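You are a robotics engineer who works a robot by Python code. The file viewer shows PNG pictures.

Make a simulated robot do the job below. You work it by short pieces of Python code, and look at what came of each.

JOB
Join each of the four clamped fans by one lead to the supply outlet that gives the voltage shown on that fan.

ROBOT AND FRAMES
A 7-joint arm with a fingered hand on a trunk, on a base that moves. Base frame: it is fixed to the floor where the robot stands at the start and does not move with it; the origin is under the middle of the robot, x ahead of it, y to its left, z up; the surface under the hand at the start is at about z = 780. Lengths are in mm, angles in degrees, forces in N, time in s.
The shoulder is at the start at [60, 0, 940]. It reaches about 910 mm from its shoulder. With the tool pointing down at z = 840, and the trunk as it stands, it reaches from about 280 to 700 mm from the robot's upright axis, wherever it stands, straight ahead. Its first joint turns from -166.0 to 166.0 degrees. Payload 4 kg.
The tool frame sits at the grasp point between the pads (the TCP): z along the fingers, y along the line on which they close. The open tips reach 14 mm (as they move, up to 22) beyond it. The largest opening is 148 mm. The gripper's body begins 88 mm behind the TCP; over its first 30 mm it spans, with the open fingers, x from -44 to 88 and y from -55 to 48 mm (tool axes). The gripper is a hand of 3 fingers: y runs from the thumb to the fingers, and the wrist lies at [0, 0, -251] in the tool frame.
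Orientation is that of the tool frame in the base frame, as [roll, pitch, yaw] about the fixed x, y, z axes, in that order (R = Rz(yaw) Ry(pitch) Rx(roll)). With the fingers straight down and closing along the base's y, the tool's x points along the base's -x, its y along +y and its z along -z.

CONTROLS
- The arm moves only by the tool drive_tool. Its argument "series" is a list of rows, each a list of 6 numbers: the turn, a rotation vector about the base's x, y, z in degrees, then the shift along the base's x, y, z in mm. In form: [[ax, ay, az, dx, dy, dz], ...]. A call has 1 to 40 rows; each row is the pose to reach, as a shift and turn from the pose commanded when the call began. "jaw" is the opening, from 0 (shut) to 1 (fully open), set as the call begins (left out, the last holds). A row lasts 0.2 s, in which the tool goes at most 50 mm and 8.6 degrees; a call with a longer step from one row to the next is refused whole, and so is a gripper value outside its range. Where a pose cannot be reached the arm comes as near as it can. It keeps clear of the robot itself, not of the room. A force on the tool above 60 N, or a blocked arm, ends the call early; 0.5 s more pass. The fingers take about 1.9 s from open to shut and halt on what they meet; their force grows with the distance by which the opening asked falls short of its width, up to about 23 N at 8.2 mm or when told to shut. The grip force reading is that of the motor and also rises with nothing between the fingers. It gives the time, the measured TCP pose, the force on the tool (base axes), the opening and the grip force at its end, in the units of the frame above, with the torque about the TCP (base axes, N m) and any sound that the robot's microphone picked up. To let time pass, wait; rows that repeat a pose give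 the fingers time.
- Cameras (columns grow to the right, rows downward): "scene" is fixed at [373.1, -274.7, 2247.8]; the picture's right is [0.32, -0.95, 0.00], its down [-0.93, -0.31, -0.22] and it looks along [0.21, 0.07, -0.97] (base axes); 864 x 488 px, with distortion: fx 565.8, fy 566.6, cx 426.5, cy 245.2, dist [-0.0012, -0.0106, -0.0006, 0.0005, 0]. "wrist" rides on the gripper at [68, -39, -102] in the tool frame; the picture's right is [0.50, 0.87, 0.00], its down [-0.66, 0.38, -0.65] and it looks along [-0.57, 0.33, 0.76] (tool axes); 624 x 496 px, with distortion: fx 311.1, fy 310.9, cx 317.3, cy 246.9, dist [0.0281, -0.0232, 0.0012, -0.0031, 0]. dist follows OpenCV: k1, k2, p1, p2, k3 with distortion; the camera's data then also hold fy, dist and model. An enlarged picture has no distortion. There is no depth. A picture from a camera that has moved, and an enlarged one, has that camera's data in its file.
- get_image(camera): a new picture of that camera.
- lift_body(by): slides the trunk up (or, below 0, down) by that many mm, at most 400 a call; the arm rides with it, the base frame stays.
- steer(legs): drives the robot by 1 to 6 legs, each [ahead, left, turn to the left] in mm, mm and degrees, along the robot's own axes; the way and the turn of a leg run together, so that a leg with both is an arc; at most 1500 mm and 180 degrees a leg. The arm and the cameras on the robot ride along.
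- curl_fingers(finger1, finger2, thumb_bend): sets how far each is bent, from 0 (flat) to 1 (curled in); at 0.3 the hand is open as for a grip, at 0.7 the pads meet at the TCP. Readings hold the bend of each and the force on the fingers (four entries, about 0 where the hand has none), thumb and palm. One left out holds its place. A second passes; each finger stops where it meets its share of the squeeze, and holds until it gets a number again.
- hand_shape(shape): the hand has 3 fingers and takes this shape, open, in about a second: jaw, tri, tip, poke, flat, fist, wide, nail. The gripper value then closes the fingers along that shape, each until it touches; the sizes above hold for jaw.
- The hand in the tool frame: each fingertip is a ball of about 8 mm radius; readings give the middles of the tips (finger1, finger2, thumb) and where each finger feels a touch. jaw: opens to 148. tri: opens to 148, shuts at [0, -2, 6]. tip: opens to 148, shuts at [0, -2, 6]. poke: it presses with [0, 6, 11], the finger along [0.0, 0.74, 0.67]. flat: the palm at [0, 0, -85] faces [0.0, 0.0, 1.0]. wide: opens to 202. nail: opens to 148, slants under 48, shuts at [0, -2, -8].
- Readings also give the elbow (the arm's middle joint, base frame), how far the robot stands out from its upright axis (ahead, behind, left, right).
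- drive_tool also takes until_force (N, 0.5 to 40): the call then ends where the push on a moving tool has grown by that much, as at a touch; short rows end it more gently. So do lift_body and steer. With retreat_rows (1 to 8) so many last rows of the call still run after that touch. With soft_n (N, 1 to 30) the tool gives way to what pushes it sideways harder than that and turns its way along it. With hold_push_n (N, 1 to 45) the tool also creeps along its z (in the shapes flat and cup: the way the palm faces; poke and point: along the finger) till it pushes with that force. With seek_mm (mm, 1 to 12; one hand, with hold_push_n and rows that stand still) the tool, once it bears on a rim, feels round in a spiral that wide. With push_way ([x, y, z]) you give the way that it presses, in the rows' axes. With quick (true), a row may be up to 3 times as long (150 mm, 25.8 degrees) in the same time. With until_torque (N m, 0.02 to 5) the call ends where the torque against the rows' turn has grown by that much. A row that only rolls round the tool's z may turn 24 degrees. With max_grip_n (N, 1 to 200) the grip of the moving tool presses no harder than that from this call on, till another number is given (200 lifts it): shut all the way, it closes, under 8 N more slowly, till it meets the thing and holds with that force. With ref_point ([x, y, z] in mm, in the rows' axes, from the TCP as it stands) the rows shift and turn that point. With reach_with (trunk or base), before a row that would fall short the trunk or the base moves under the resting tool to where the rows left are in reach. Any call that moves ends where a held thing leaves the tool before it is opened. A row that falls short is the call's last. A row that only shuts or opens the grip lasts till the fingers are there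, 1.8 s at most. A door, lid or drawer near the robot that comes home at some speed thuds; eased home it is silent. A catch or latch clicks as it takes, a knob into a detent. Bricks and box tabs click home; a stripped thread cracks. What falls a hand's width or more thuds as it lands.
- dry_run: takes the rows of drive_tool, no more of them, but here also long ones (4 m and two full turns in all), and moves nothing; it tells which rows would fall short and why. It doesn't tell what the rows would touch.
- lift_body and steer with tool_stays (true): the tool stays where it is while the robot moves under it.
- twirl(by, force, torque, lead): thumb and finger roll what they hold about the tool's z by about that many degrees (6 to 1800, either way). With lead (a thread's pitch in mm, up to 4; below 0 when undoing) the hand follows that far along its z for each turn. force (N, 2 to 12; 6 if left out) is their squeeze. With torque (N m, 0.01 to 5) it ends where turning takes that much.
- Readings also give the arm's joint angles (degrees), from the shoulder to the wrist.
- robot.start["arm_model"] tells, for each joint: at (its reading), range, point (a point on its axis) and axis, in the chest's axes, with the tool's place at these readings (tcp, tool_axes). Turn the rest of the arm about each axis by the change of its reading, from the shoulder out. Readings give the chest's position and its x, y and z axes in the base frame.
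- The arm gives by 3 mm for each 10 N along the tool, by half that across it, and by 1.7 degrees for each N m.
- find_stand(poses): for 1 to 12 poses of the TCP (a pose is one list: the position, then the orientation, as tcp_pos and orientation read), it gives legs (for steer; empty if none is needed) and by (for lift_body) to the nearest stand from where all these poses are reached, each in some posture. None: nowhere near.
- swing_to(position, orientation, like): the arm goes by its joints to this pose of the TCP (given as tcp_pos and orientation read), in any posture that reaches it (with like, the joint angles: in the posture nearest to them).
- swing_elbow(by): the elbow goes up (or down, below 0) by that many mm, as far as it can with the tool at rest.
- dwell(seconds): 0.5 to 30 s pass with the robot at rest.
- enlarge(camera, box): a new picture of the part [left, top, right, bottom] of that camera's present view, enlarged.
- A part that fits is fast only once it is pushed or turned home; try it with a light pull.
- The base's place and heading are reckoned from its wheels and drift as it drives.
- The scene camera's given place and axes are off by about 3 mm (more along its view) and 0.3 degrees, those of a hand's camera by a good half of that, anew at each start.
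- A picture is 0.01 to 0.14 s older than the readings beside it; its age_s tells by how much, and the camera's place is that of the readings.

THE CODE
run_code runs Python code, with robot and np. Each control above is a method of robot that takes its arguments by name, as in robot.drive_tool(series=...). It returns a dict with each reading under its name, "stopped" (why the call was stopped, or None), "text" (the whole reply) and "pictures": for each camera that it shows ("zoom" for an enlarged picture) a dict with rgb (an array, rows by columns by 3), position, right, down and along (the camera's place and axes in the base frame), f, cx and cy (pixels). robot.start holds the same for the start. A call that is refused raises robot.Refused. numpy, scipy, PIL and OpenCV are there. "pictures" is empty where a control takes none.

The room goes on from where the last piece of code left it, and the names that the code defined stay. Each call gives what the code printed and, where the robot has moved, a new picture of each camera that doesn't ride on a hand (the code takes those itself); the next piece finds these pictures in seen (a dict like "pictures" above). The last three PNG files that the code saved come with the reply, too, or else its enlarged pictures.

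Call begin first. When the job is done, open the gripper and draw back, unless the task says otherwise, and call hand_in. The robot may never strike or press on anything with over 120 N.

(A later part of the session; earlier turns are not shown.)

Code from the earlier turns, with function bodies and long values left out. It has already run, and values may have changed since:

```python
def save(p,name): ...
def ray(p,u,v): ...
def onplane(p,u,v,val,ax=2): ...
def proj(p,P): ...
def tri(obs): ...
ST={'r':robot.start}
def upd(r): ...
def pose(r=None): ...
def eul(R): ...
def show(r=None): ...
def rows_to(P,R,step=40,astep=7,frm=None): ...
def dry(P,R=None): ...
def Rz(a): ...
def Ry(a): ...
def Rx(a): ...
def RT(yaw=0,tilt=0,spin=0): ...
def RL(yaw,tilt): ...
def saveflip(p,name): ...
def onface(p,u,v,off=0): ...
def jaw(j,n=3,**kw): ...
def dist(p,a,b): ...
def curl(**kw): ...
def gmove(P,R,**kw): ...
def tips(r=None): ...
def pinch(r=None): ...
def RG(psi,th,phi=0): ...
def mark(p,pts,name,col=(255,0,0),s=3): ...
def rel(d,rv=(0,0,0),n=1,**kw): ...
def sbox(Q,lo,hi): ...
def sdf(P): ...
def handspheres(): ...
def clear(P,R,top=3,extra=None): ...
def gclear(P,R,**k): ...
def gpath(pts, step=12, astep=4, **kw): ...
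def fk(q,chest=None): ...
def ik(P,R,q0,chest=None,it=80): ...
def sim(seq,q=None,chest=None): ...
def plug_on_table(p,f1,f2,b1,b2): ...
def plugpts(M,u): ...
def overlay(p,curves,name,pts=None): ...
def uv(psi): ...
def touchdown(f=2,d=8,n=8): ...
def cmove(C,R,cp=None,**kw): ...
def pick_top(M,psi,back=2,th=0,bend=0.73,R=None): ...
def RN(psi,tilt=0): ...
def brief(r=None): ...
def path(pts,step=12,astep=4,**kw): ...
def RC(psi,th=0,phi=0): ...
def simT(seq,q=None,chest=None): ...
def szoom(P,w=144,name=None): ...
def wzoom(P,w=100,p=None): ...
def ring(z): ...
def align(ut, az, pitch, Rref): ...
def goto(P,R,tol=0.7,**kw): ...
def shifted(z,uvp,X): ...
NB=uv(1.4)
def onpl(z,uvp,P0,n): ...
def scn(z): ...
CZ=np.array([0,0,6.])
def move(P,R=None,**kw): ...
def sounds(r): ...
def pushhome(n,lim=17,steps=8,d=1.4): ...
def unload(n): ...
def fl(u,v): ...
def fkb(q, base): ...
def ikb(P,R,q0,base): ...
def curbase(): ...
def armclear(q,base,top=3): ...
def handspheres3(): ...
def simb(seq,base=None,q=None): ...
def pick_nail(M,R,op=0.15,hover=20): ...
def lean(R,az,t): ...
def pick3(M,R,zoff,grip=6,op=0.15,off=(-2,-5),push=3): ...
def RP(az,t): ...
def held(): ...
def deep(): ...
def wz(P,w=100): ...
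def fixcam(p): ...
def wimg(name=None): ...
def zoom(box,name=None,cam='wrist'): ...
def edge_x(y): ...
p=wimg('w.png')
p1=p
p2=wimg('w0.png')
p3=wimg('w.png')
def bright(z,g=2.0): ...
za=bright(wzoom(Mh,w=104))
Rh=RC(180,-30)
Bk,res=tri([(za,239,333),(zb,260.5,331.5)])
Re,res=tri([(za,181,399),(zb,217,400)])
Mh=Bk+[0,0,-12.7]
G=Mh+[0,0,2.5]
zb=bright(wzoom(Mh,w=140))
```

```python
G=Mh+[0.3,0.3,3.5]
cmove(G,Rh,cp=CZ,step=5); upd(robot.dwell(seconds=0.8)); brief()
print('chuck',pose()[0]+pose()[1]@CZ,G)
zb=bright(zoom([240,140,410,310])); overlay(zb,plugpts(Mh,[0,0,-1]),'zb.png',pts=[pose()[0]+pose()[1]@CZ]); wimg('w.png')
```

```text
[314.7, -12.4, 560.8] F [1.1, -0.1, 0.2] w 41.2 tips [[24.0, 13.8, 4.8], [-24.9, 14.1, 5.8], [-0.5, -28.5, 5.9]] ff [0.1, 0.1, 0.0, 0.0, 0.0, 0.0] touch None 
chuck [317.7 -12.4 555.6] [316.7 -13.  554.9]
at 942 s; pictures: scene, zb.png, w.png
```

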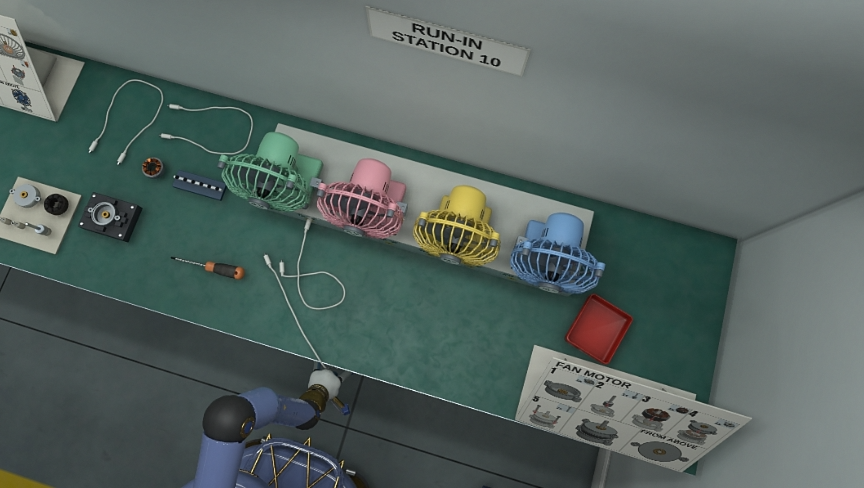

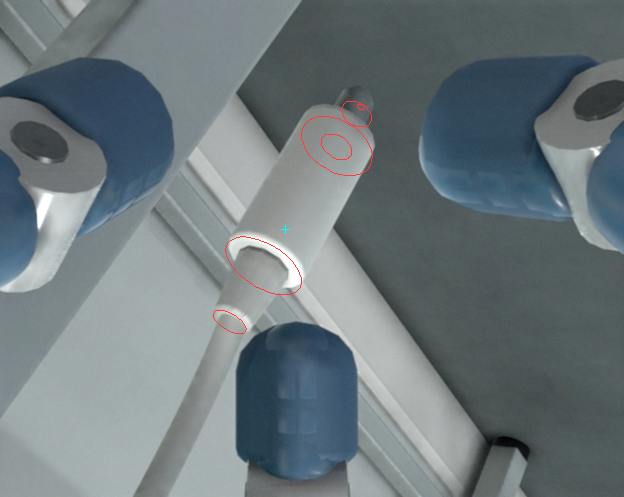

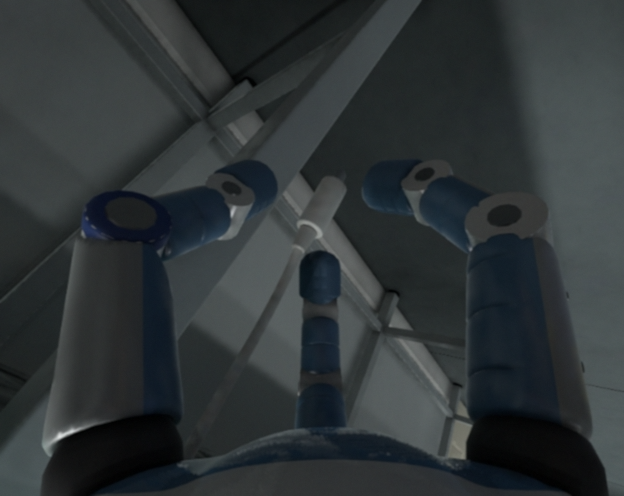

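```python
H9=np.array([659.,-75,810.])
seq=[((245,-15,600),RC(180,-24)),((235,-20,740),RC(180,-12)),((250,-25,930),RC(180,0)),((290,-35,950),RC(90,0)),((340,-50,950),RC(0,10)),((470,-75,900),RC(1.4,45)),((560,-77,840),RC(1.4,68)),((630,-76,813),RC(1.4,68))]
simb(seq)
Rh=RC(180,-24)
cmove(G,Rh,cp=CZ,step=5,astep=2); upd(robot.dwell(seconds=0.8)); brief()
zb=bright(zoom([240,140,410,310])); overlay(zb,plugpts(Mh,[0,0,-1]),'zb.png',pts=[pose()[0]+pose()[1]@CZ])
```

```text
[245. -15. 600.] q [ -8.2  59.4 -16.9 129.6 -24.1 -35.  -94.6] err 0.0 (52, 'table', 'body') (104, 'table', 'fore')
[235. -20. 740.] q [ 26.2  31.1  19.3 130.8 -45.2  10.8 -86.8] err 0.0 (54, 'table', 'f150') (146, 'table', 'fore')
[250. -25. 930.] q [  49.8   19.3   49.8  108.5  -16.9   59.9 -113.1] err 0.0 (56, 'table', 'f150') (222, 'table', 'fore')
[290. -35. 950.] q [ 33.2  21.1  31.   97.4 -11.8  64.9 -29. ] err 0.0 (160, 'table', 'f150') (302, 'table', 'chest')
[340. -50. 950.] q [21.6 20.8 14.2 95.6 -4.3 54.3 53.3] err 0.0 (169, 'table', 'f150') (302, 'table', 'chest')
[470. -75. 900.] q [ 33.2  32.6  24.7 103.4   1.8   3.   39.4] err 0.0 (109, 'table', 'f150') (261, 'table', 'fore')
[560. -77. 840.] q [ 37.8  57.8  34.4  94.9 -10.7 -29.5  35.7] err 0.0 (40, 'table', 'f150') (116, 'table', 'fore')
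[630. -76. 813.] q [ 30.8  68.8  33.2  73.9 -11.3 -20.8  35.1] err 0.0 (13, 'table', 'f150') (89, 'table', 'fore')
[313.9, -11.9, 561.8] F [-0.1, -0.2, -0.3] w 41.2 tips [[24.0, 13.8, 4.8], [-24.9, 14.1, 5.8], [-0.5, -28.5, 5.9]] ff [0.0, 0.0, 0.0, 0.0, 0.0, 0.0] touch None
at 944 s; pictures: scene, zb.png
```

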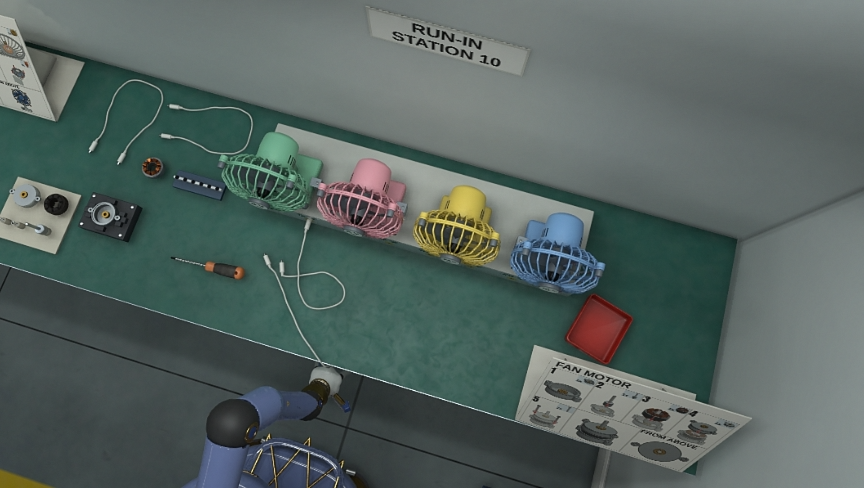

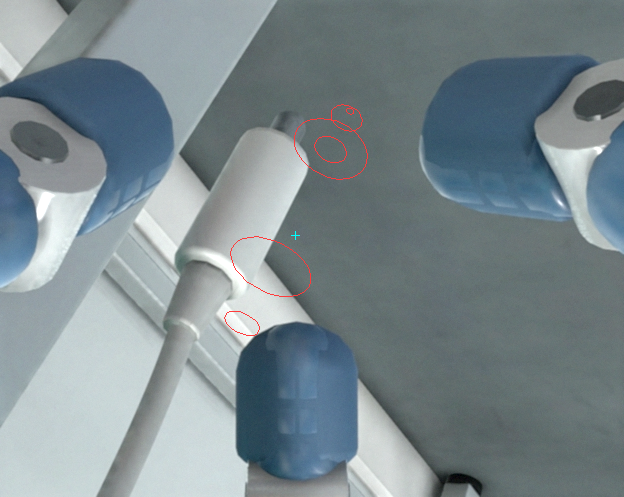

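```python
Rh=RC(180,-29)
cmove(G,Rh,cp=CZ,step=5,astep=1); upd(robot.dwell(seconds=2.5)); brief()
zb=bright(zoom([240,140,410,310])); overlay(zb,plugpts(Mh,[0,0,-1]),'za.png',pts=[pose()[0]+pose()[1]@CZ])
upd(robot.dwell(seconds=0.5))
zb=bright(zoom([240,140,410,310])); overlay(zb,plugpts(Mh,[0,0,-1]),'zb.png',pts=[pose()[0]+pose()[1]@CZ])
```

```text
[313.8, -13.4, 558.6] F [-0.2, -0.5, -1.0] w 41.2 tips [[24.0, 13.8, 4.8], [-24.9, 14.1, 5.8], [-0.5, -28.5, 5.9]] ff [0.0, 0.0, 0.1, 0.1, 0.1, 0.0] touch None
at 950 s; pictures: scene, za.png, zb.png
```

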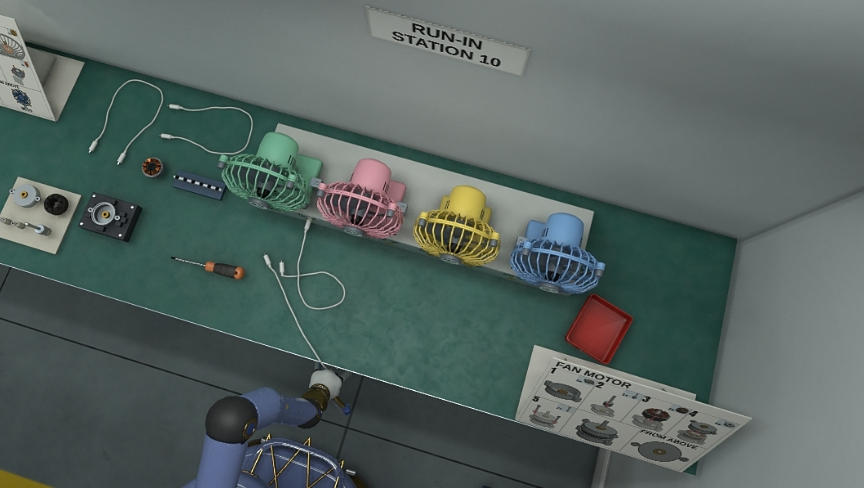

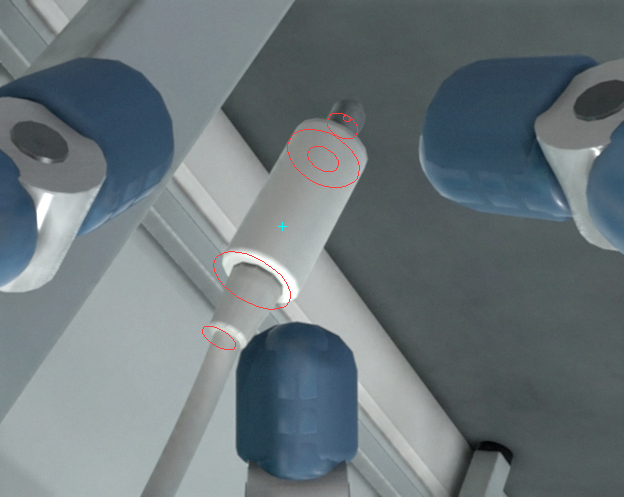

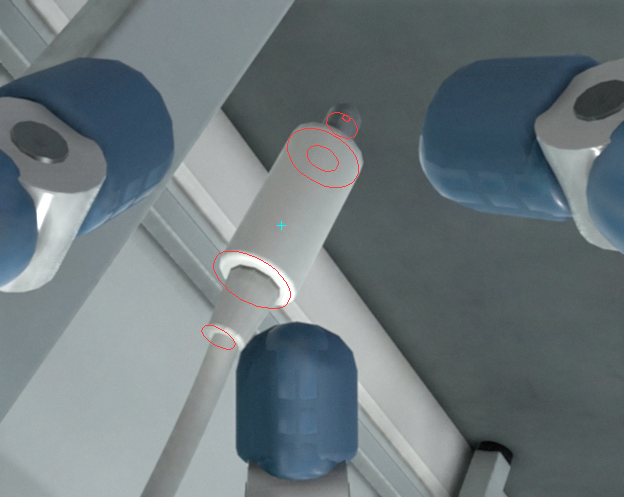

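```python
rel([0,0,1.5],n=1)
jaw(0.16,2)
r=jaw(0,4,max_grip_n=6); brief()
zc=bright(zoom([265,165,385,265])); save(zc,'za.png')
upd(robot.dwell(seconds=1.0)); brief()
zc=bright(zoom([265,165,385,265])); save(zc,'zb.png')
```

```text
[312.8, -13.5, 559.1] F [0.3, 1.0, 0.0] w 10.0 tips [[10.1, 5.5, 4.8], [-11.4, 6.8, 5.5], [-0.2, -12.5, 4.9]] ff [4.4, 5.8, 0.0, 0.1, 5.7, 0.0] touch [[5.0, 3.5, 7.0], [-6.8, 2.4, 5.9], [-0.1, -6.3, 4.9]] 
[312.8, -13.5, 559.1] F [-0.1, 0.8, -0.5] w 10.0 tips [[10.1, 5.5, 4.8], [-11.4, 6.3, 4.8], [-0.2, -12.5, 4.9]] ff [4.1, 5.8, 0.0, 0.0, 5.7, 0.1] touch [[4.7, 3.5, 6.8], [-6.0, 2.5, 5.4], [-0.3, -5.4, 5.3]]
at 954 s; pictures: scene, za.png, zb.png
```

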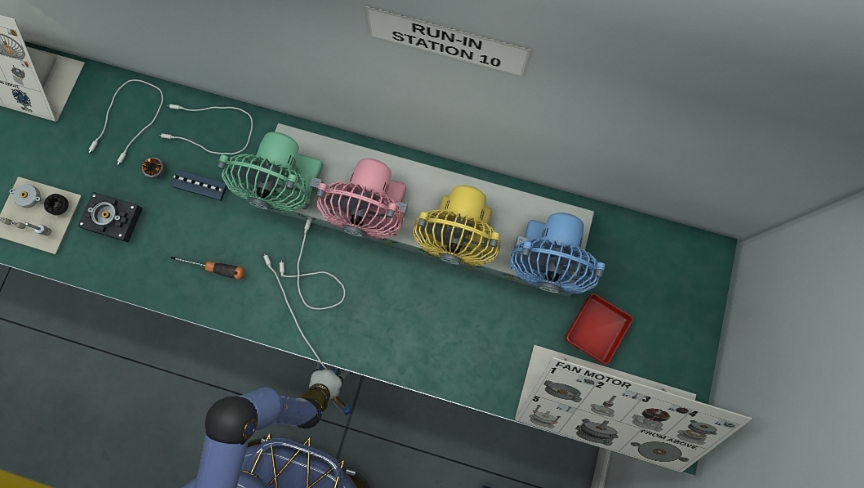

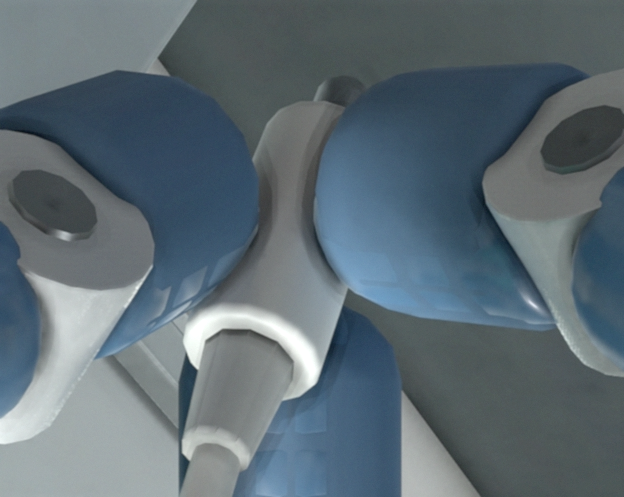

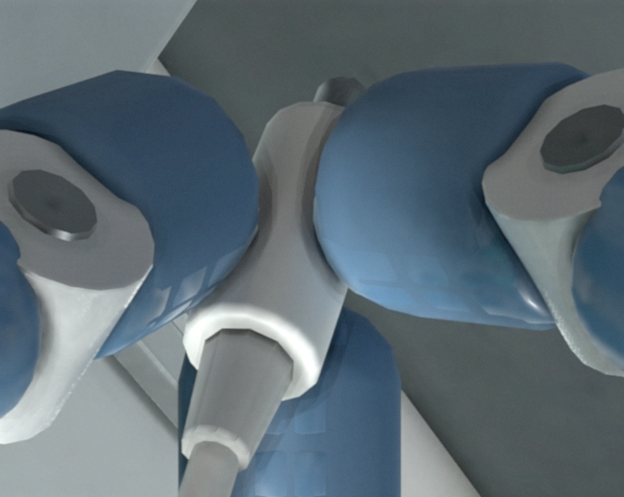

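```python
from scipy.optimize import least_squares
def toolcam(z):
    p,R=pose(); z=dict(z); z['position']=R.T@(np.array(z['position'])-p)
    for k in('right','down','along'): z[k]=R.T@np.array(z[k])
    return z
def fitplug(zt,obs,tipsT,x0=(0,0,9,0.4,0.2),extra=()):
    # obs: list of (s,u,v): centres along the plug axis; zt camera in tool frame
    def mk(x):
        u=np.array([x[3],x[4],1.]); return np.array(x[:3]),u/np.linalg.norm(u)
    def res(x):
        M,u=mk(x); r=[]
        for cam,ob in [(zt,obs)]+list(extra):
            for s,a,b in ob:
                o,w=ray(cam,a,b); d=M+u*s-o; r+=list((d-w*(d@w))/0.25)
        d=[np.linalg.norm(np.cross(np.array(t)-M,u)) for t in tipsT]
        r+=list((np.array(d)-np.mean(d))/0.5)
        return r
    s=least_squares(res,x0); M,u=mk(s.x)
    print('M',M,'u',np.round(u,2).tolist(),'tilt %.1f az %.1f'%(np.degrees(np.arccos(u[2])),np.degrees(np.arctan2(u[1],u[0]))),'cost %.1f'%s.cost,'tip',M+u*22.3)
    return M,u
zt=toolcam(zc)
MT,UT=fitplug(zt,[(-12.7,253,353),(-23,216,449),(19.5,340,98)],ST['r']['fingertips'])
overlay(zt,plugpts(MT,UT),'za.png')
seq=[((245,-15,600),RC(180,-24)),((235,-20,740),RC(180,-12)),((250,-25,930),RC(180,0)),((290,-35,950),RC(90,0)),((340,-50,950),RC(0,10)),((470,-75,900),RC(1.4,45))]
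for P,R in seq:
    move(P,R,quiet=True,step=25,astep=8); print(ST['r']['joint angles'],ST['r']['finger forces'],ST['r']['wrist_force'])
    if not held(): break
zc=bright(zoom([265,165,385,265])); save(zc,'zb.png'); wimg('w.png')
```

```text
M [0.5 0.2 9.6] u [0.31, 0.11, 0.94] tilt 19.5 az 20.0 cost 0.4 tip [ 7.5  2.8 30.6]
[-8.4, 59.3, -17.5, 129.9, -24.5, -35.3, -94.3] [4.0, 5.7, 0.0, 0.1, 5.7, 0.0] [-0.2, 0.0, 0.4]
[26.4, 30.8, 19.0, 131.1, -46.0, 10.6, -86.1] [3.5, 5.2, 0.0, 0.0, 5.7, 0.0] [-0.7, -0.2, -0.6]
[50.0, 18.7, 49.2, 108.9, -16.0, 59.6, -113.8] [3.6, 5.7, 0.0, 0.0, 5.6, 0.0] [0.2, 0.5, -0.3]
[32.1, 21.0, 29.0, 97.3, -10.5, 64.7, -30.1] [1.9, 4.6, 0.0, 0.1, 4.4, 0.0] [-0.7, -0.5, 0.9]
[19.5, 20.8, 10.8, 95.5, -2.2, 54.4, 51.5] [3.4, 5.8, 0.1, 0.0, 5.3, 0.0] [-0.3, 0.4, 0.2]
[32.8, 32.2, 23.8, 103.9, 4.0, 2.8, 37.9] [2.7, 5.6, 0.0, 0.1, 4.8, 0.0] [0.3, 0.1, 0.7]
at 967 s; pictures: scene, za.png, zb.png, w.png
```

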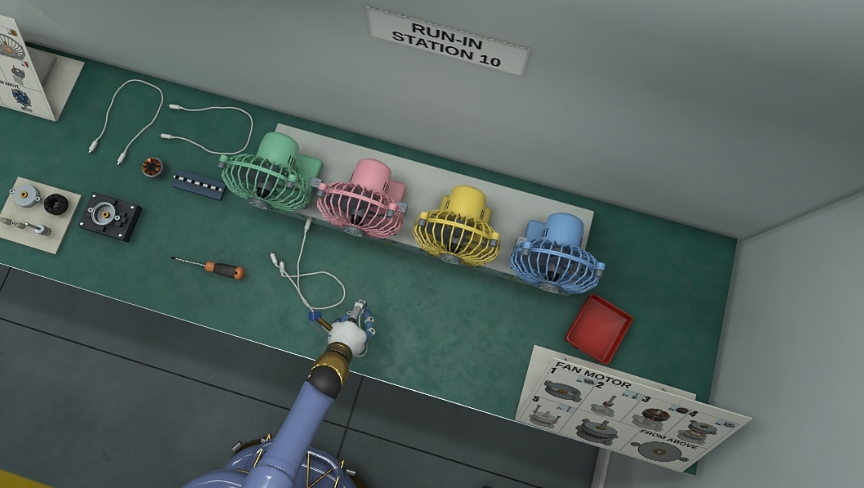

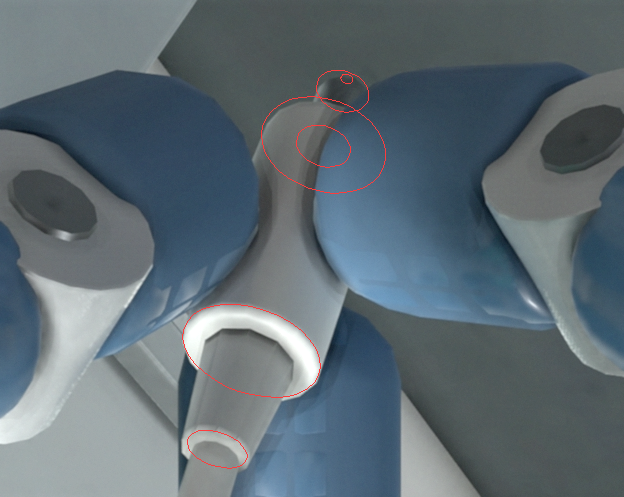

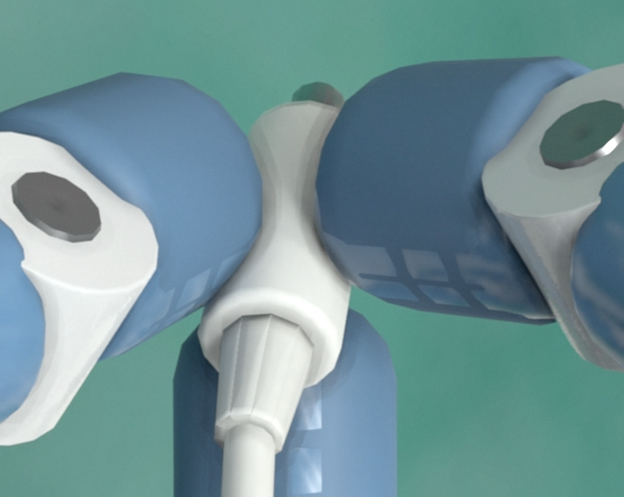

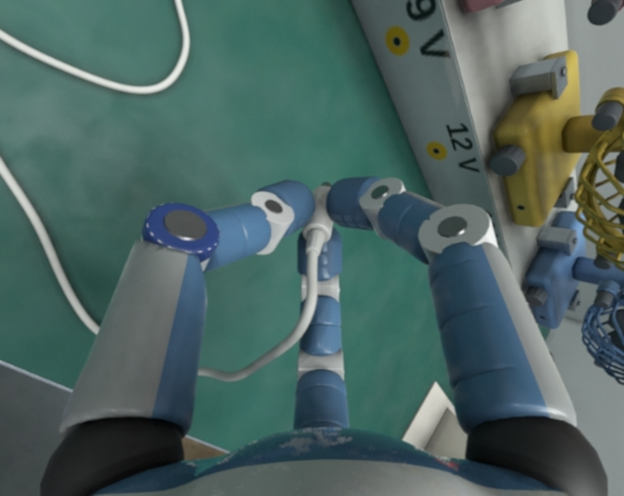

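```python
zt=toolcam(zc)
MT,UT=fitplug(zt,[(-12.7,271,338),(-23,249,433),(19.5,318,103)],ST['r']['fingertips'])
overlay(zt,plugpts(MT,UT),'za.png')
z1=wzoom(H9,w=104); e1=ring(z1); print(e1)
Ri=align(UT,1.4,4,RC(1.4,72)); print(Ri[:,2],eul(Ri))
TP=MT+UT*22.3
cmove(H9+[-75,0,25],Ri,cp=TP,step=15,astep=5); brief(); print(ST['r']['joint angles'],clear(*pose()))
z2=wzoom(H9,w=104); e2=ring(z2); print(e2); save(z2,'z2.png')
if e1 and e2:
    Hh,res=tri([(z1,*e1[0]),(z2,*e2[0])]); print(Hh,res)
zc=bright(zoom([265,165,385,265])); overlay(toolcam(zc),plugpts(MT,UT),'zb.png')
```

```text
M [ 1.4 -0.2  8.5] u [0.18, 0.06, 0.98] tilt 10.9 az 20.1 cost 2.9 tip [ 5.3  1.2 30.4]
((315.8912353515625, 195.7904052734375), (50.895660400390625, 63.99826431274414), 161.52340698242188)
[ 1.  -0.  -0.3] [117.6 -56.8  65.9]
[552.7, -75.9, 837.6] F [-0.3, 0.0, 0.6] w 9.7 tips [[12.2, 7.2, 7.0], [-11.2, 6.3, 6.5], [-0.3, -12.2, 4.1]] ff [2.0, 4.4, 0.1, 0.0, 3.9, 0.0] touch [[4.7, 3.5, 7.1], [-6.0, 2.4, 4.8], [0.1, -6.2, 5.5]] 
[39.4, 61.2, 35.1, 98.4, -14.2, -42.3, 35.5] [(32, 'table', 'f270'), (100, 'cage', 'f30'), (100, 'supply', 'f30')]
((301.28070068359375, 185.77044677734375), (64.86721801757812, 73.21536254882812), 131.17942810058594)
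[663.7 -69.9 810.3] [0.4, 0.4]
at 969 s; pictures: scene, za.png, z2.png, zb.png
```

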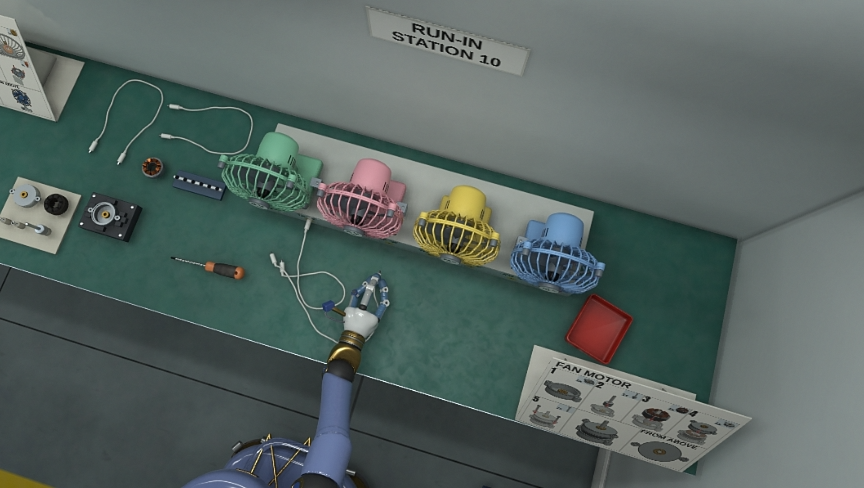

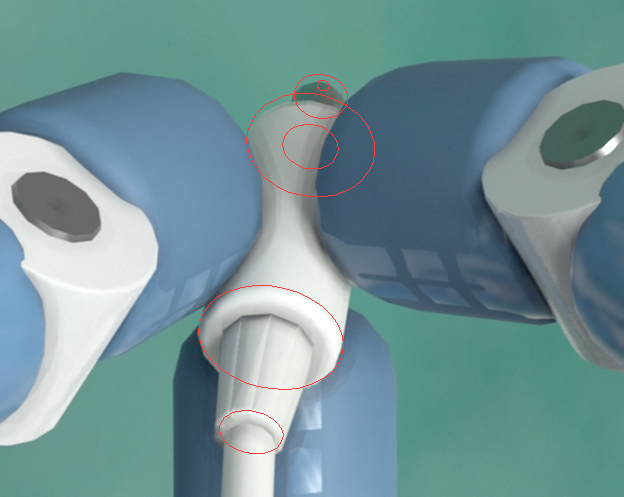

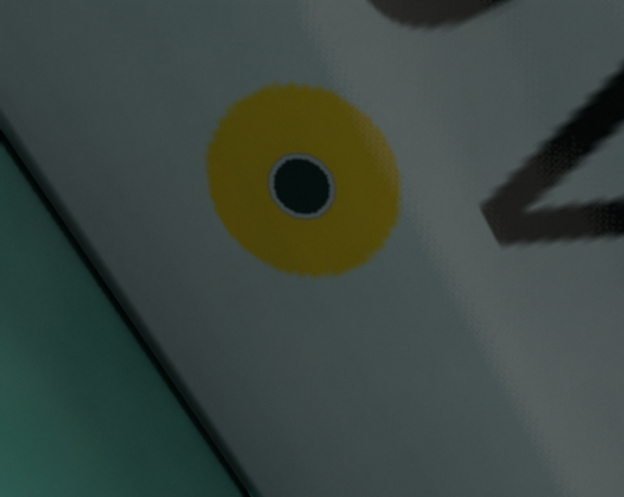

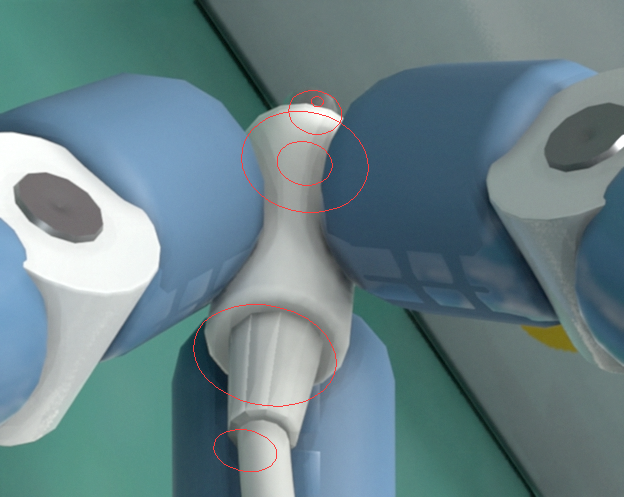

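```python
upd(robot.dwell(seconds=0.5)); brief()
zc=bright(zoom([265,165,385,265])); ZT0=toolcam(zc); print(ZT0['position'],ZT0['along'])
def inhand():
    z=bright(zoom([265,165,385,265])); t=dict(ZT0); t['rgb']=z['rgb']; return t
zt=ZT0
overlay(zt,plugpts(MT,UT),'zb.png')
p_,R_=pose()
zs=szoom(p_+R_@MT,w=48); zs2=scn(zs); overlay(zs2,[c@R_.T+p_ for c in plugpts(MT,UT)],'zs.png',pts=tips())
```

```text
[552.6, -76.0, 837.7] F [0.7, 0.2, -0.3] w 9.8 tips [[12.2, 7.2, 7.0], [-11.2, 6.3, 6.5], [-0.3, -12.2, 4.1]] ff [2.0, 4.6, 0.0, 0.0, 3.9, 0.1] touch [[5.5, 2.5, 6.4], [-6.1, 3.6, 4.6], [-0.4, -6.0, 5.3]] 
[  69.5  -40.8 -103.2] [-0.6  0.3  0.8]
at 970 s; pictures: scene, zb.png, zs.png
```

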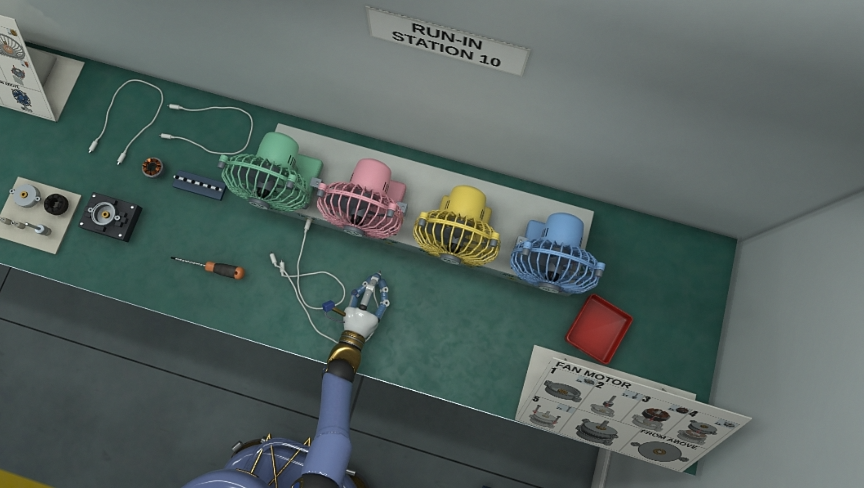

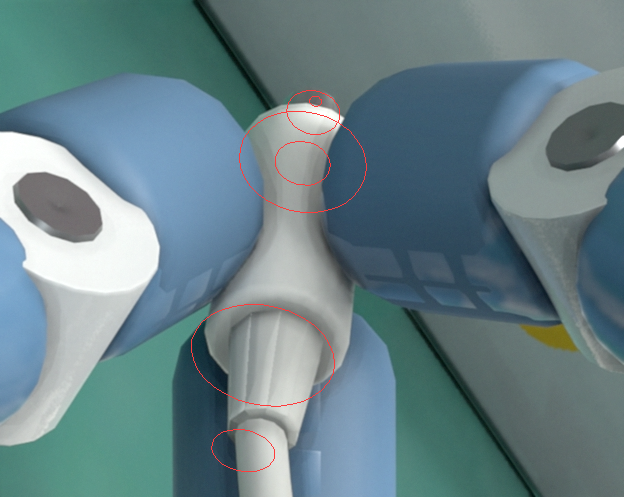

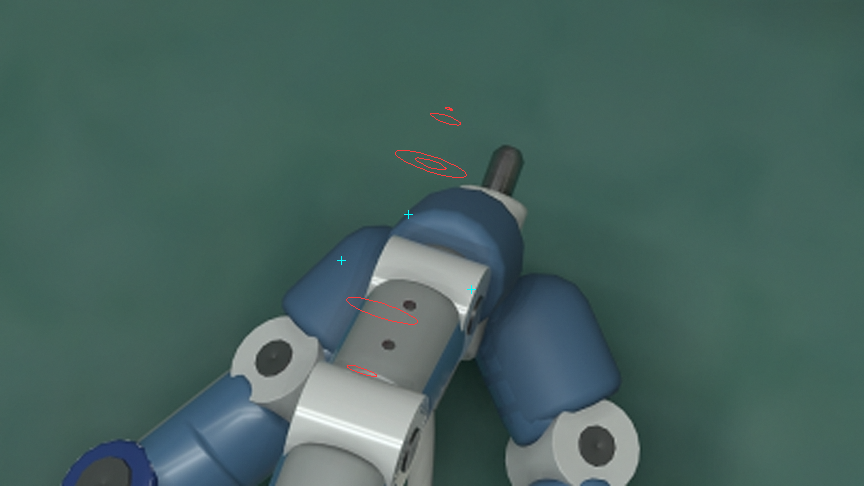

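```python
MT,UT=fitplug(zt,[(-12.7,279,335),(-23,263,431),(19.5,317,113)],ST['r']['fingertips'])
overlay(zt,plugpts(MT,UT),'za.png')
TP=MT+UT*22.3
Ri=align(UT,1.4,5,RC(1.4,72)); print(np.round(Ri[:,2],3).tolist())
for d in(12,0,-6): print(clear(Hh-NB*d-Ri@TP-[5,10,0],Ri))
cmove(Hh-NB*30+[0,0,3],Ri,cp=TP,step=10,astep=3,until_force=5); brief()
cmove(Hh-NB*12,Ri,cp=TP,step=5,astep=3,until_force=5); upd(robot.dwell(seconds=0.5)); brief()
z3=bright(zoom([250,140,400,260])); p_,R_=pose(); overlay(z3,[c@R_.T+p_ for c in plugpts(MT,UT)],'zb.png',pts=[Hh])
print('tip',p_+R_@TP)
```

```text
M [ 1.3  1.  11.5] u [0.15, 0.06, 0.99] tilt 9.0 az 20.8 cost 1.3 tip [ 4.6  2.3 33.5]
[0.971, -0.001, -0.24]
[(7, 'table', 'f270'), (39, 'supply', 'f30'), (49, 'fanbase', 'f30')]
[(7, 'table', 'f270'), (27, 'supply', 'f30'), (37, 'fanbase', 'f30')]
[(7, 'table', 'f270'), (21, 'supply', 'f30'), (32, 'fanbase', 'f30')]
[600.8, -70.9, 816.5] F [0.2, -0.1, -0.2] w 8.7 tips [[12.2, 7.2, 7.0], [-10.1, 6.0, 6.5], [-0.3, -12.2, 4.1]] ff [1.9, 4.4, 0.0, 0.1, 3.7, 0.1] touch [[5.3, 3.1, 6.8], [-4.8, 2.9, 5.4], [-0.2, -5.5, 5.4]] 
[618.1, -71.4, 813.1] F [0.3, -0.3, 0.5] w 8.7 tips [[12.2, 7.2, 7.0], [-10.1, 6.0, 6.5], [-0.3, -12.2, 4.1]] ff [2.2, 4.5, 0.0, 0.0, 3.6, 0.0] touch [[4.7, 3.0, 7.7], [-4.9, 3.1, 5.2], [-0.9, -6.3, 4.2]] 
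tip [651.9 -71.1 810.2]
at 974 s; pictures: scene, za.png, zb.png
```

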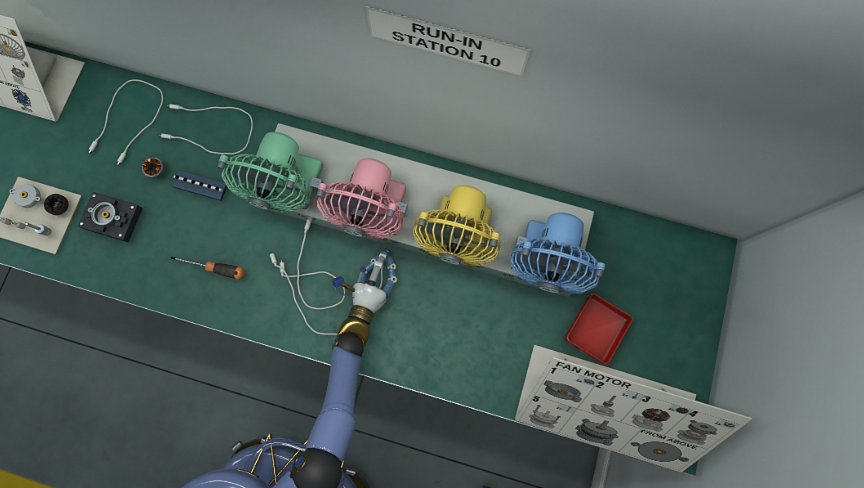

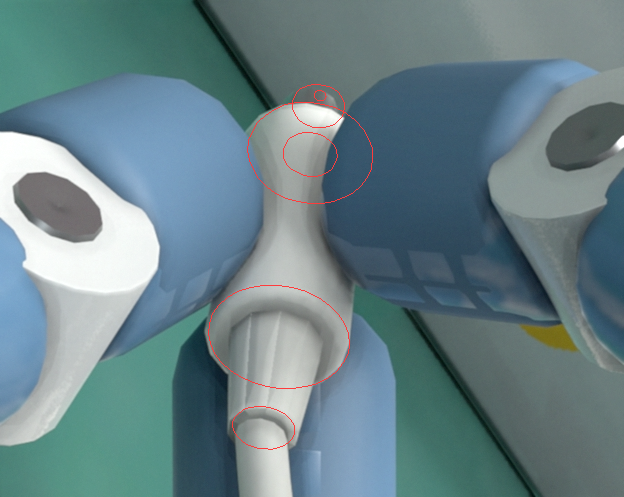

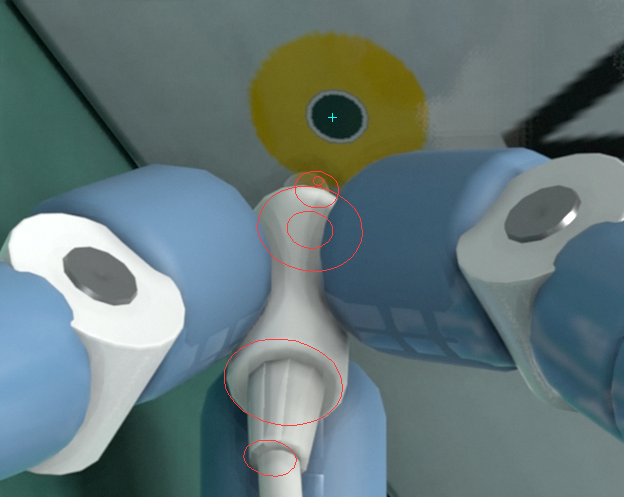

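```python
Hh,res=tri([(z1,*e1[0]),(z2,*e2[0]),(z3,337.5,116.5)]); print(Hh,res)
Hh=onpl(z3,(337.5,116.5),Hh,NB); print(Hh)
zt=toolcam(z3)
MT,UT=fitplug(zt,[(-12.7,287,383),(-23,278,456),(19.5,308,190)],ST['r']['fingertips'])
TP=MT+UT*22.3
Ri=align(UT,1.4,8,Ri); print(np.round(Ri[:,2],3).tolist(),clear(Hh+NB*5-Ri@TP-[5,10,0],Ri))
cmove(Hh-NB*3,Ri,cp=TP,step=4,astep=2,until_force=4); upd(robot.dwell(seconds=0.5)); brief()
z3=bright(zoom([265,165,385,265])); p_,R_=pose(); overlay(z3,[c@R_.T+p_ for c in plugpts(MT,UT)],'zb.png',pts=[Hh])
print('tip',p_+R_@TP)
```

```text
[662.8 -69.7 811.1] [0.4, 0.5, 0.3]
[662.8 -69.6 811.4]
M [ 1.9  0.5 11. ] u [0.13, 0.02, 0.99] tilt 7.5 az 7.8 cost 0.3 tip [ 4.8  0.9 33.1]
[0.966, -0.025, -0.259] [(10, 'table', 'f270'), (22, 'supply', 'f30'), (32, 'fanbase', 'f30')]
[625.4, -70.8, 815.6] F [0.3, 0.3, -0.3] w 9.8 tips [[10.3, 5.4, 5.4], [-10.7, 6.4, 5.8], [-0.3, -12.2, 4.1]] ff [2.7, 4.9, 0.1, 0.0, 4.2, 0.1] touch [[5.5, 3.6, 5.7], [-6.7, 3.5, 4.8], [-0.2, -5.7, 4.9]] 
tip [658.6 -69.9 811.4]
at 976 s; pictures: scene, zb.png
```

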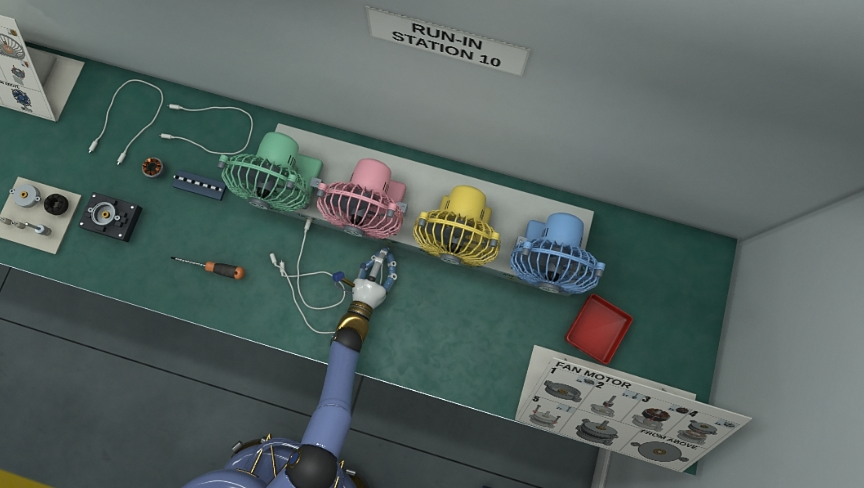

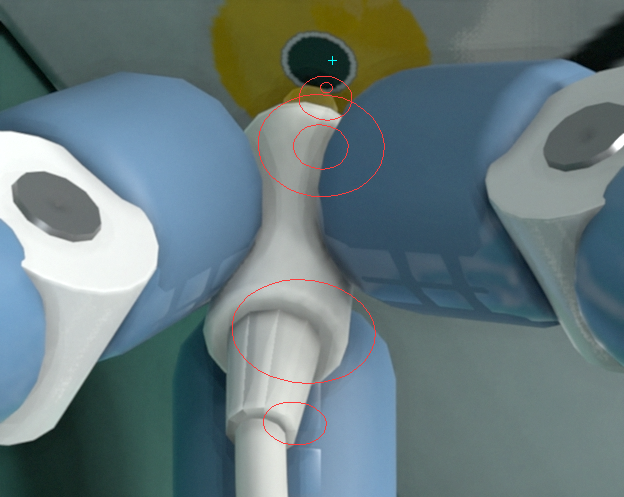

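```python
zt=dict(ZT0); zt['rgb']=z3['rgb']
MT,UT=fitplug(zt,[(-12.7,276,335),(-23,259,430),(19.5,311,107)],ST['r']['fingertips'])
TP=MT+UT*22.3
p_,R_=pose(); nT=R_.T@NB
HT=onpl(zt,(319,62),R_.T@(Hh-p_),nT); d=R_@(HT-TP); print('hole-tip',d)
lat=d-NB*(d@NB)
r=rel(lat,n=1); 
r=rel(NB*(d@NB+6),n=8,until_force=3.5); brief()
upd(robot.dwell(seconds=0.5)); print(ST['r']['mean force'],pose()[0]+pose()[1]@TP)
zt=inhand(); overlay(zt,plugpts(MT,UT),'zb.png')
```

```text
M [ 0.9  0.7 12.4] u [0.16, 0.04, 0.99] tilt 9.6 az 13.5 cost 2.0 tip [ 4.5  1.6 34.4]
hole-tip [3.  1.  0.6]
[634.7, -69.0, 816.0] F [-2.1, -0.4, -0.8] w 9.8 tips [[10.3, 5.4, 5.4], [-9.8, 4.5, 4.8], [-0.3, -12.2, 4.1]] ff [2.7, 5.6, 0.0, 0.0, 4.4, 0.1] touch [[4.8, 2.7, 6.4], [-5.9, 2.3, 5.5], [0.0, -6.3, 4.6]] 
[-1.78, -0.53, -0.01] [669.4 -69.1 811.8]
at 979 s; pictures: scene, zb.png
```

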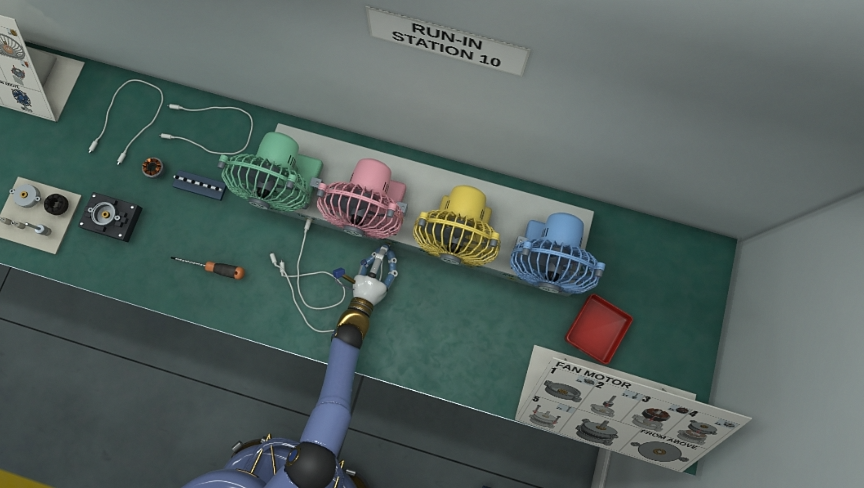

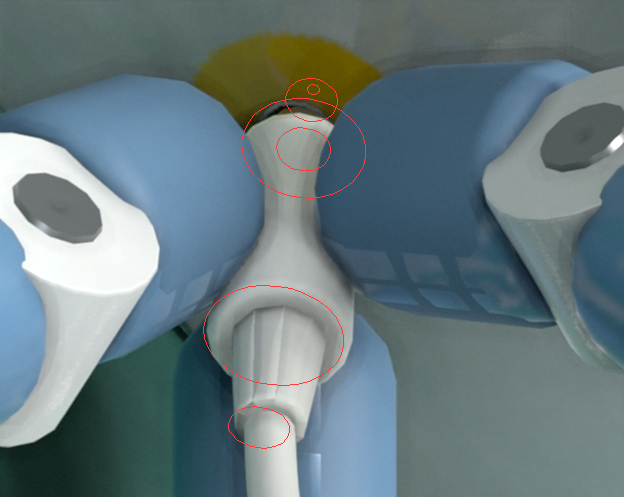

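```python
M2,U2=fitplug(zt,[(-12.7,281,335),(-23,270,422),(12.7,291,163)],ST['r']['fingertips'])
p_,R_=pose(); u=R_@U2; print('axis az %.1f pitch down %.1f'%(np.degrees(np.arctan2(u[1],u[0])),-np.degrees(np.arcsin(u[2]))),'tip',p_+R_@(M2+U2*22.3),'mid',p_+R_@M2,Hh)
overlay(zt,plugpts(M2,U2),'za.png')
```

```text
M [ 0.5  0.4 11.6] u [0.07, 0.02, 1.0] tilt 4.0 az 19.5 cost 1.8 tip [ 2.   0.9 33.9]
axis az -0.6 pitch down 11.2 tip [668.3 -69.7 809.5] mid [646.4 -69.4 813.9] [662.8 -69.6 811.4]
at 979 s; pictures: za.png
```

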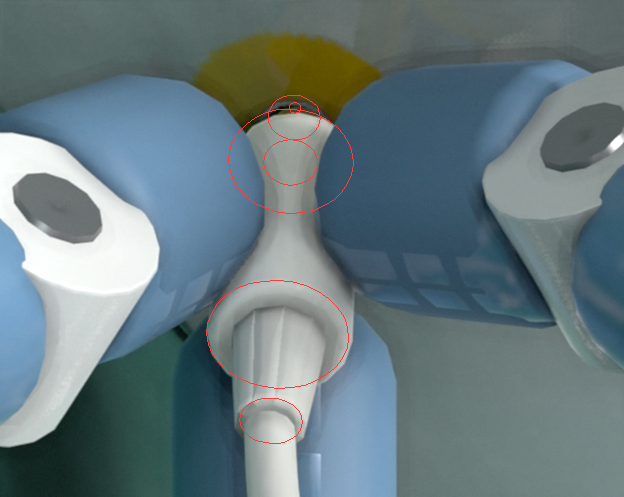

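```python
r=rel(np.array([0.3,-0.3,-3.6]),n=4,until_force=4); upd(robot.dwell(seconds=0.5)); brief(); print(ST['r']['mean force'])
zt=inhand(); overlay(zt,plugpts(M2,U2),'za.png')
```

```text
[633.5, -69.7, 814.2] F [-1.5, -0.3, 1.0] w 9.8 tips [[10.3, 5.4, 5.4], [-10.8, 5.8, 5.5], [0.3, -10.8, 4.7]] ff [5.2, 5.4, 0.0, 0.0, 5.1, 0.0] touch [[5.1, 3.2, 5.5], [-5.3, 3.0, 4.9], [0.0, -5.9, 5.1]] 
[-1.27, 0.02, 1.45]
at 980 s; pictures: scene, za.png
```

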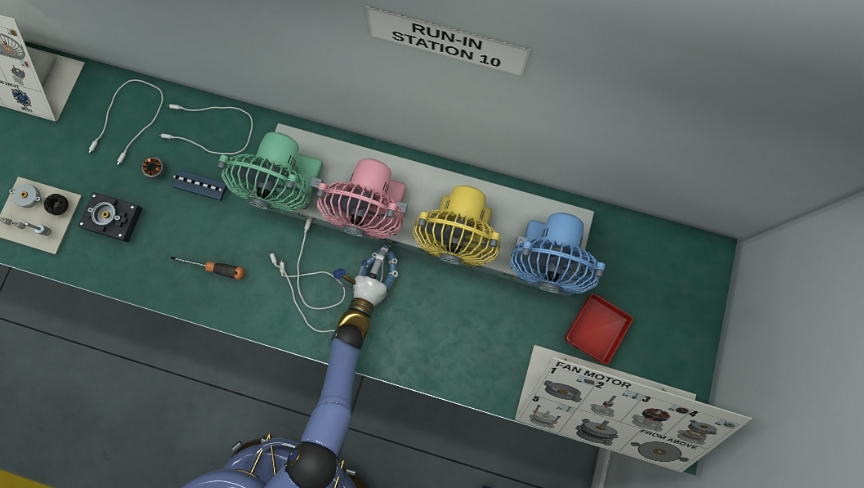

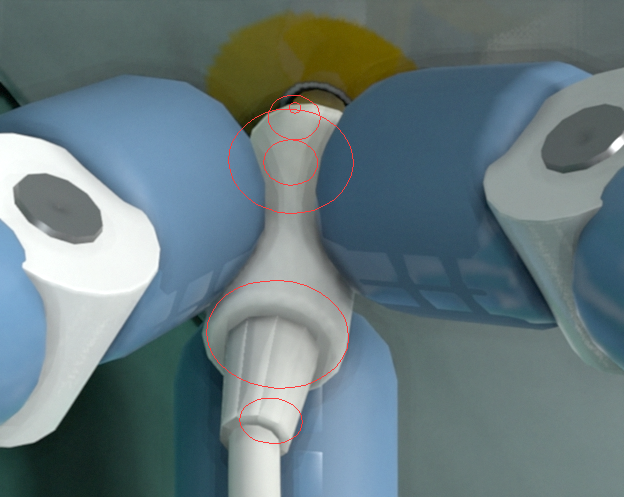

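```python
jaw(0,3,max_grip_n=10); brief()
jaw(0,3,max_grip_n=14); brief()
r=pushhome(NB,14,steps=7,d=1.4)
zt=inhand(); save(zt,'za.png')
```

```text
[633.6, -69.8, 814.2] F [-0.8, 0.6, 1.1] w 9.8 tips [[10.7, 5.1, 4.8], [-10.7, 5.7, 5.0], [0.3, -10.8, 4.7]] ff [8.2, 8.2, 0.0, 0.0, 8.0, 0.0] touch [[5.2, 3.4, 5.8], [-6.0, 2.0, 5.0], [-0.3, -6.2, 5.0]] 
[633.8, -69.8, 814.2] F [-0.9, 0.1, 1.1] w 10.2 tips [[10.7, 5.1, 4.8], [-10.2, 4.8, 3.7], [0.3, -10.8, 4.7]] ff [11.3, 12.0, 0.1, 0.0, 11.1, 0.0] touch [[4.9, 3.6, 6.0], [-7.1, 2.3, 5.5], [0.2, -6.2, 5.4]] 
[634.9, -69.9, 813.8] [-3.62, 0.4, 1.62] [11.5, 12.4, 0.0, 0.0, 11.7, 0.1] [10.7, 5.1, 4.8] [] None
[635.7, -69.6, 812.8] [-4.29, 0.55, 2.08] [12.2, 12.5, 0.0, 0.0, 11.8, 0.0] [10.7, 5.1, 4.8] [] None
[635.9, -70.3, 814.2] [-6.89, 0.28, 1.85] [12.2, 12.9, 0.0, 0.0, 12.6, 0.1] [10.7, 5.1, 4.8] [] None
[637.6, -69.0, 814.6] [-9.9, 0.36, 2.11] [12.8, 14.0, 0.0, 0.1, 13.3, 0.1] [8.1, 5.4, 5.1] [] None
[638.0, -68.7, 814.1] [-10.36, 0.01, 2.22] [13.7, 14.8, 0.0, 0.0, 13.5, 0.0] [8.1, 5.4, 5.1] [] None
[640.4, -69.9, 812.4] [-9.62, 0.1, 1.8] [14.1, 14.8, 0.0, 0.0, 13.5, 0.0] [8.1, 5.4, 5.1] [] None
[640.9, -70.0, 812.8] [-11.6, 0.78, 0.43] [13.3, 14.9, 0.0, 0.0, 14.0, 0.0] [8.1, 5.4, 5.1] [] None
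at 989 s; pictures: scene, za.png
```

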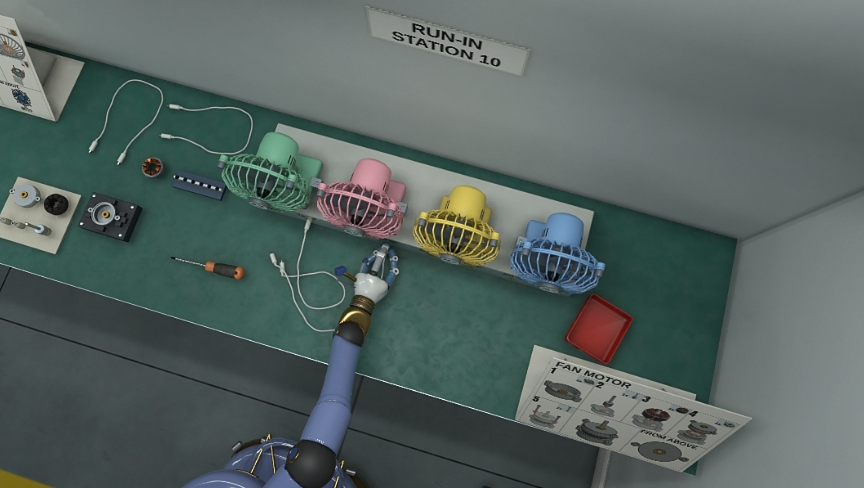

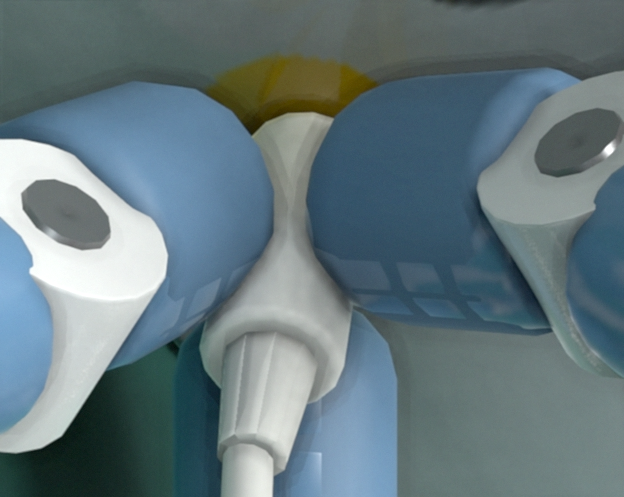

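```python
r=pushhome(NB,17,steps=4,d=1.4)
zt=inhand(); save(zt,'za.png'); print(r['text'][-600:])
```

```text
[641.7, -70.6, 813.9] [-11.09, 0.14, 0.52] [13.2, 15.0, 0.0, 0.1, 14.2, 0.1] [8.1, 5.4, 5.1] ['heard: snap'] None
[643.6, -70.0, 812.4] [-15.45, -0.77, 0.8] [14.3, 15.6, 0.0, 0.0, 14.1, 0.0] [8.1, 5.4, 5.1] [] None
[643.9, -70.1, 812.4] [-17.05, 0.22, 0.73] [14.4, 15.5, 0.1, 0.0, 14.9, 0.1] [8.1, 5.4, 5.1] [] None
tri
bend: [0.7, 0.69, 0.67]
finger forces: [14.4, 15.5, 0.1, 0.0, 14.9, 0.1]
fingertips: [[8.1, 5.4, 5.1], [-10.0, 5.6, 5.5], [0.0, -11.2, 5.3]]
touch: [[4.6, 2.6, 5.1], [-5.8, 3.7, 4.3], [0.3, -6.5, 4.7]]
joint angles: [29.1, 72.9, 33.2, 71.5, -11.3, -30.0, 34.9]
elbow: [146.2, -107.0, 1073.3]
joints allow a turn about the tool's z of: [240.0, -350.0]
trunk travel left (down, up): [-440.0, 150.0]
robot x, y, heading: [-211.1, 34.0, -0.2]
stands out: [874.0, 351.0, 322.0, 289.0]
chest position: [-214.5, 34.8, 1004.7]
chest axes: [[1.0, 0.0024, 0.0013], [-0.0024, 1.0, 0.0], [-0.0013, 0.0, 1.0]]
at 993 s; pictures: scene, za.png
```

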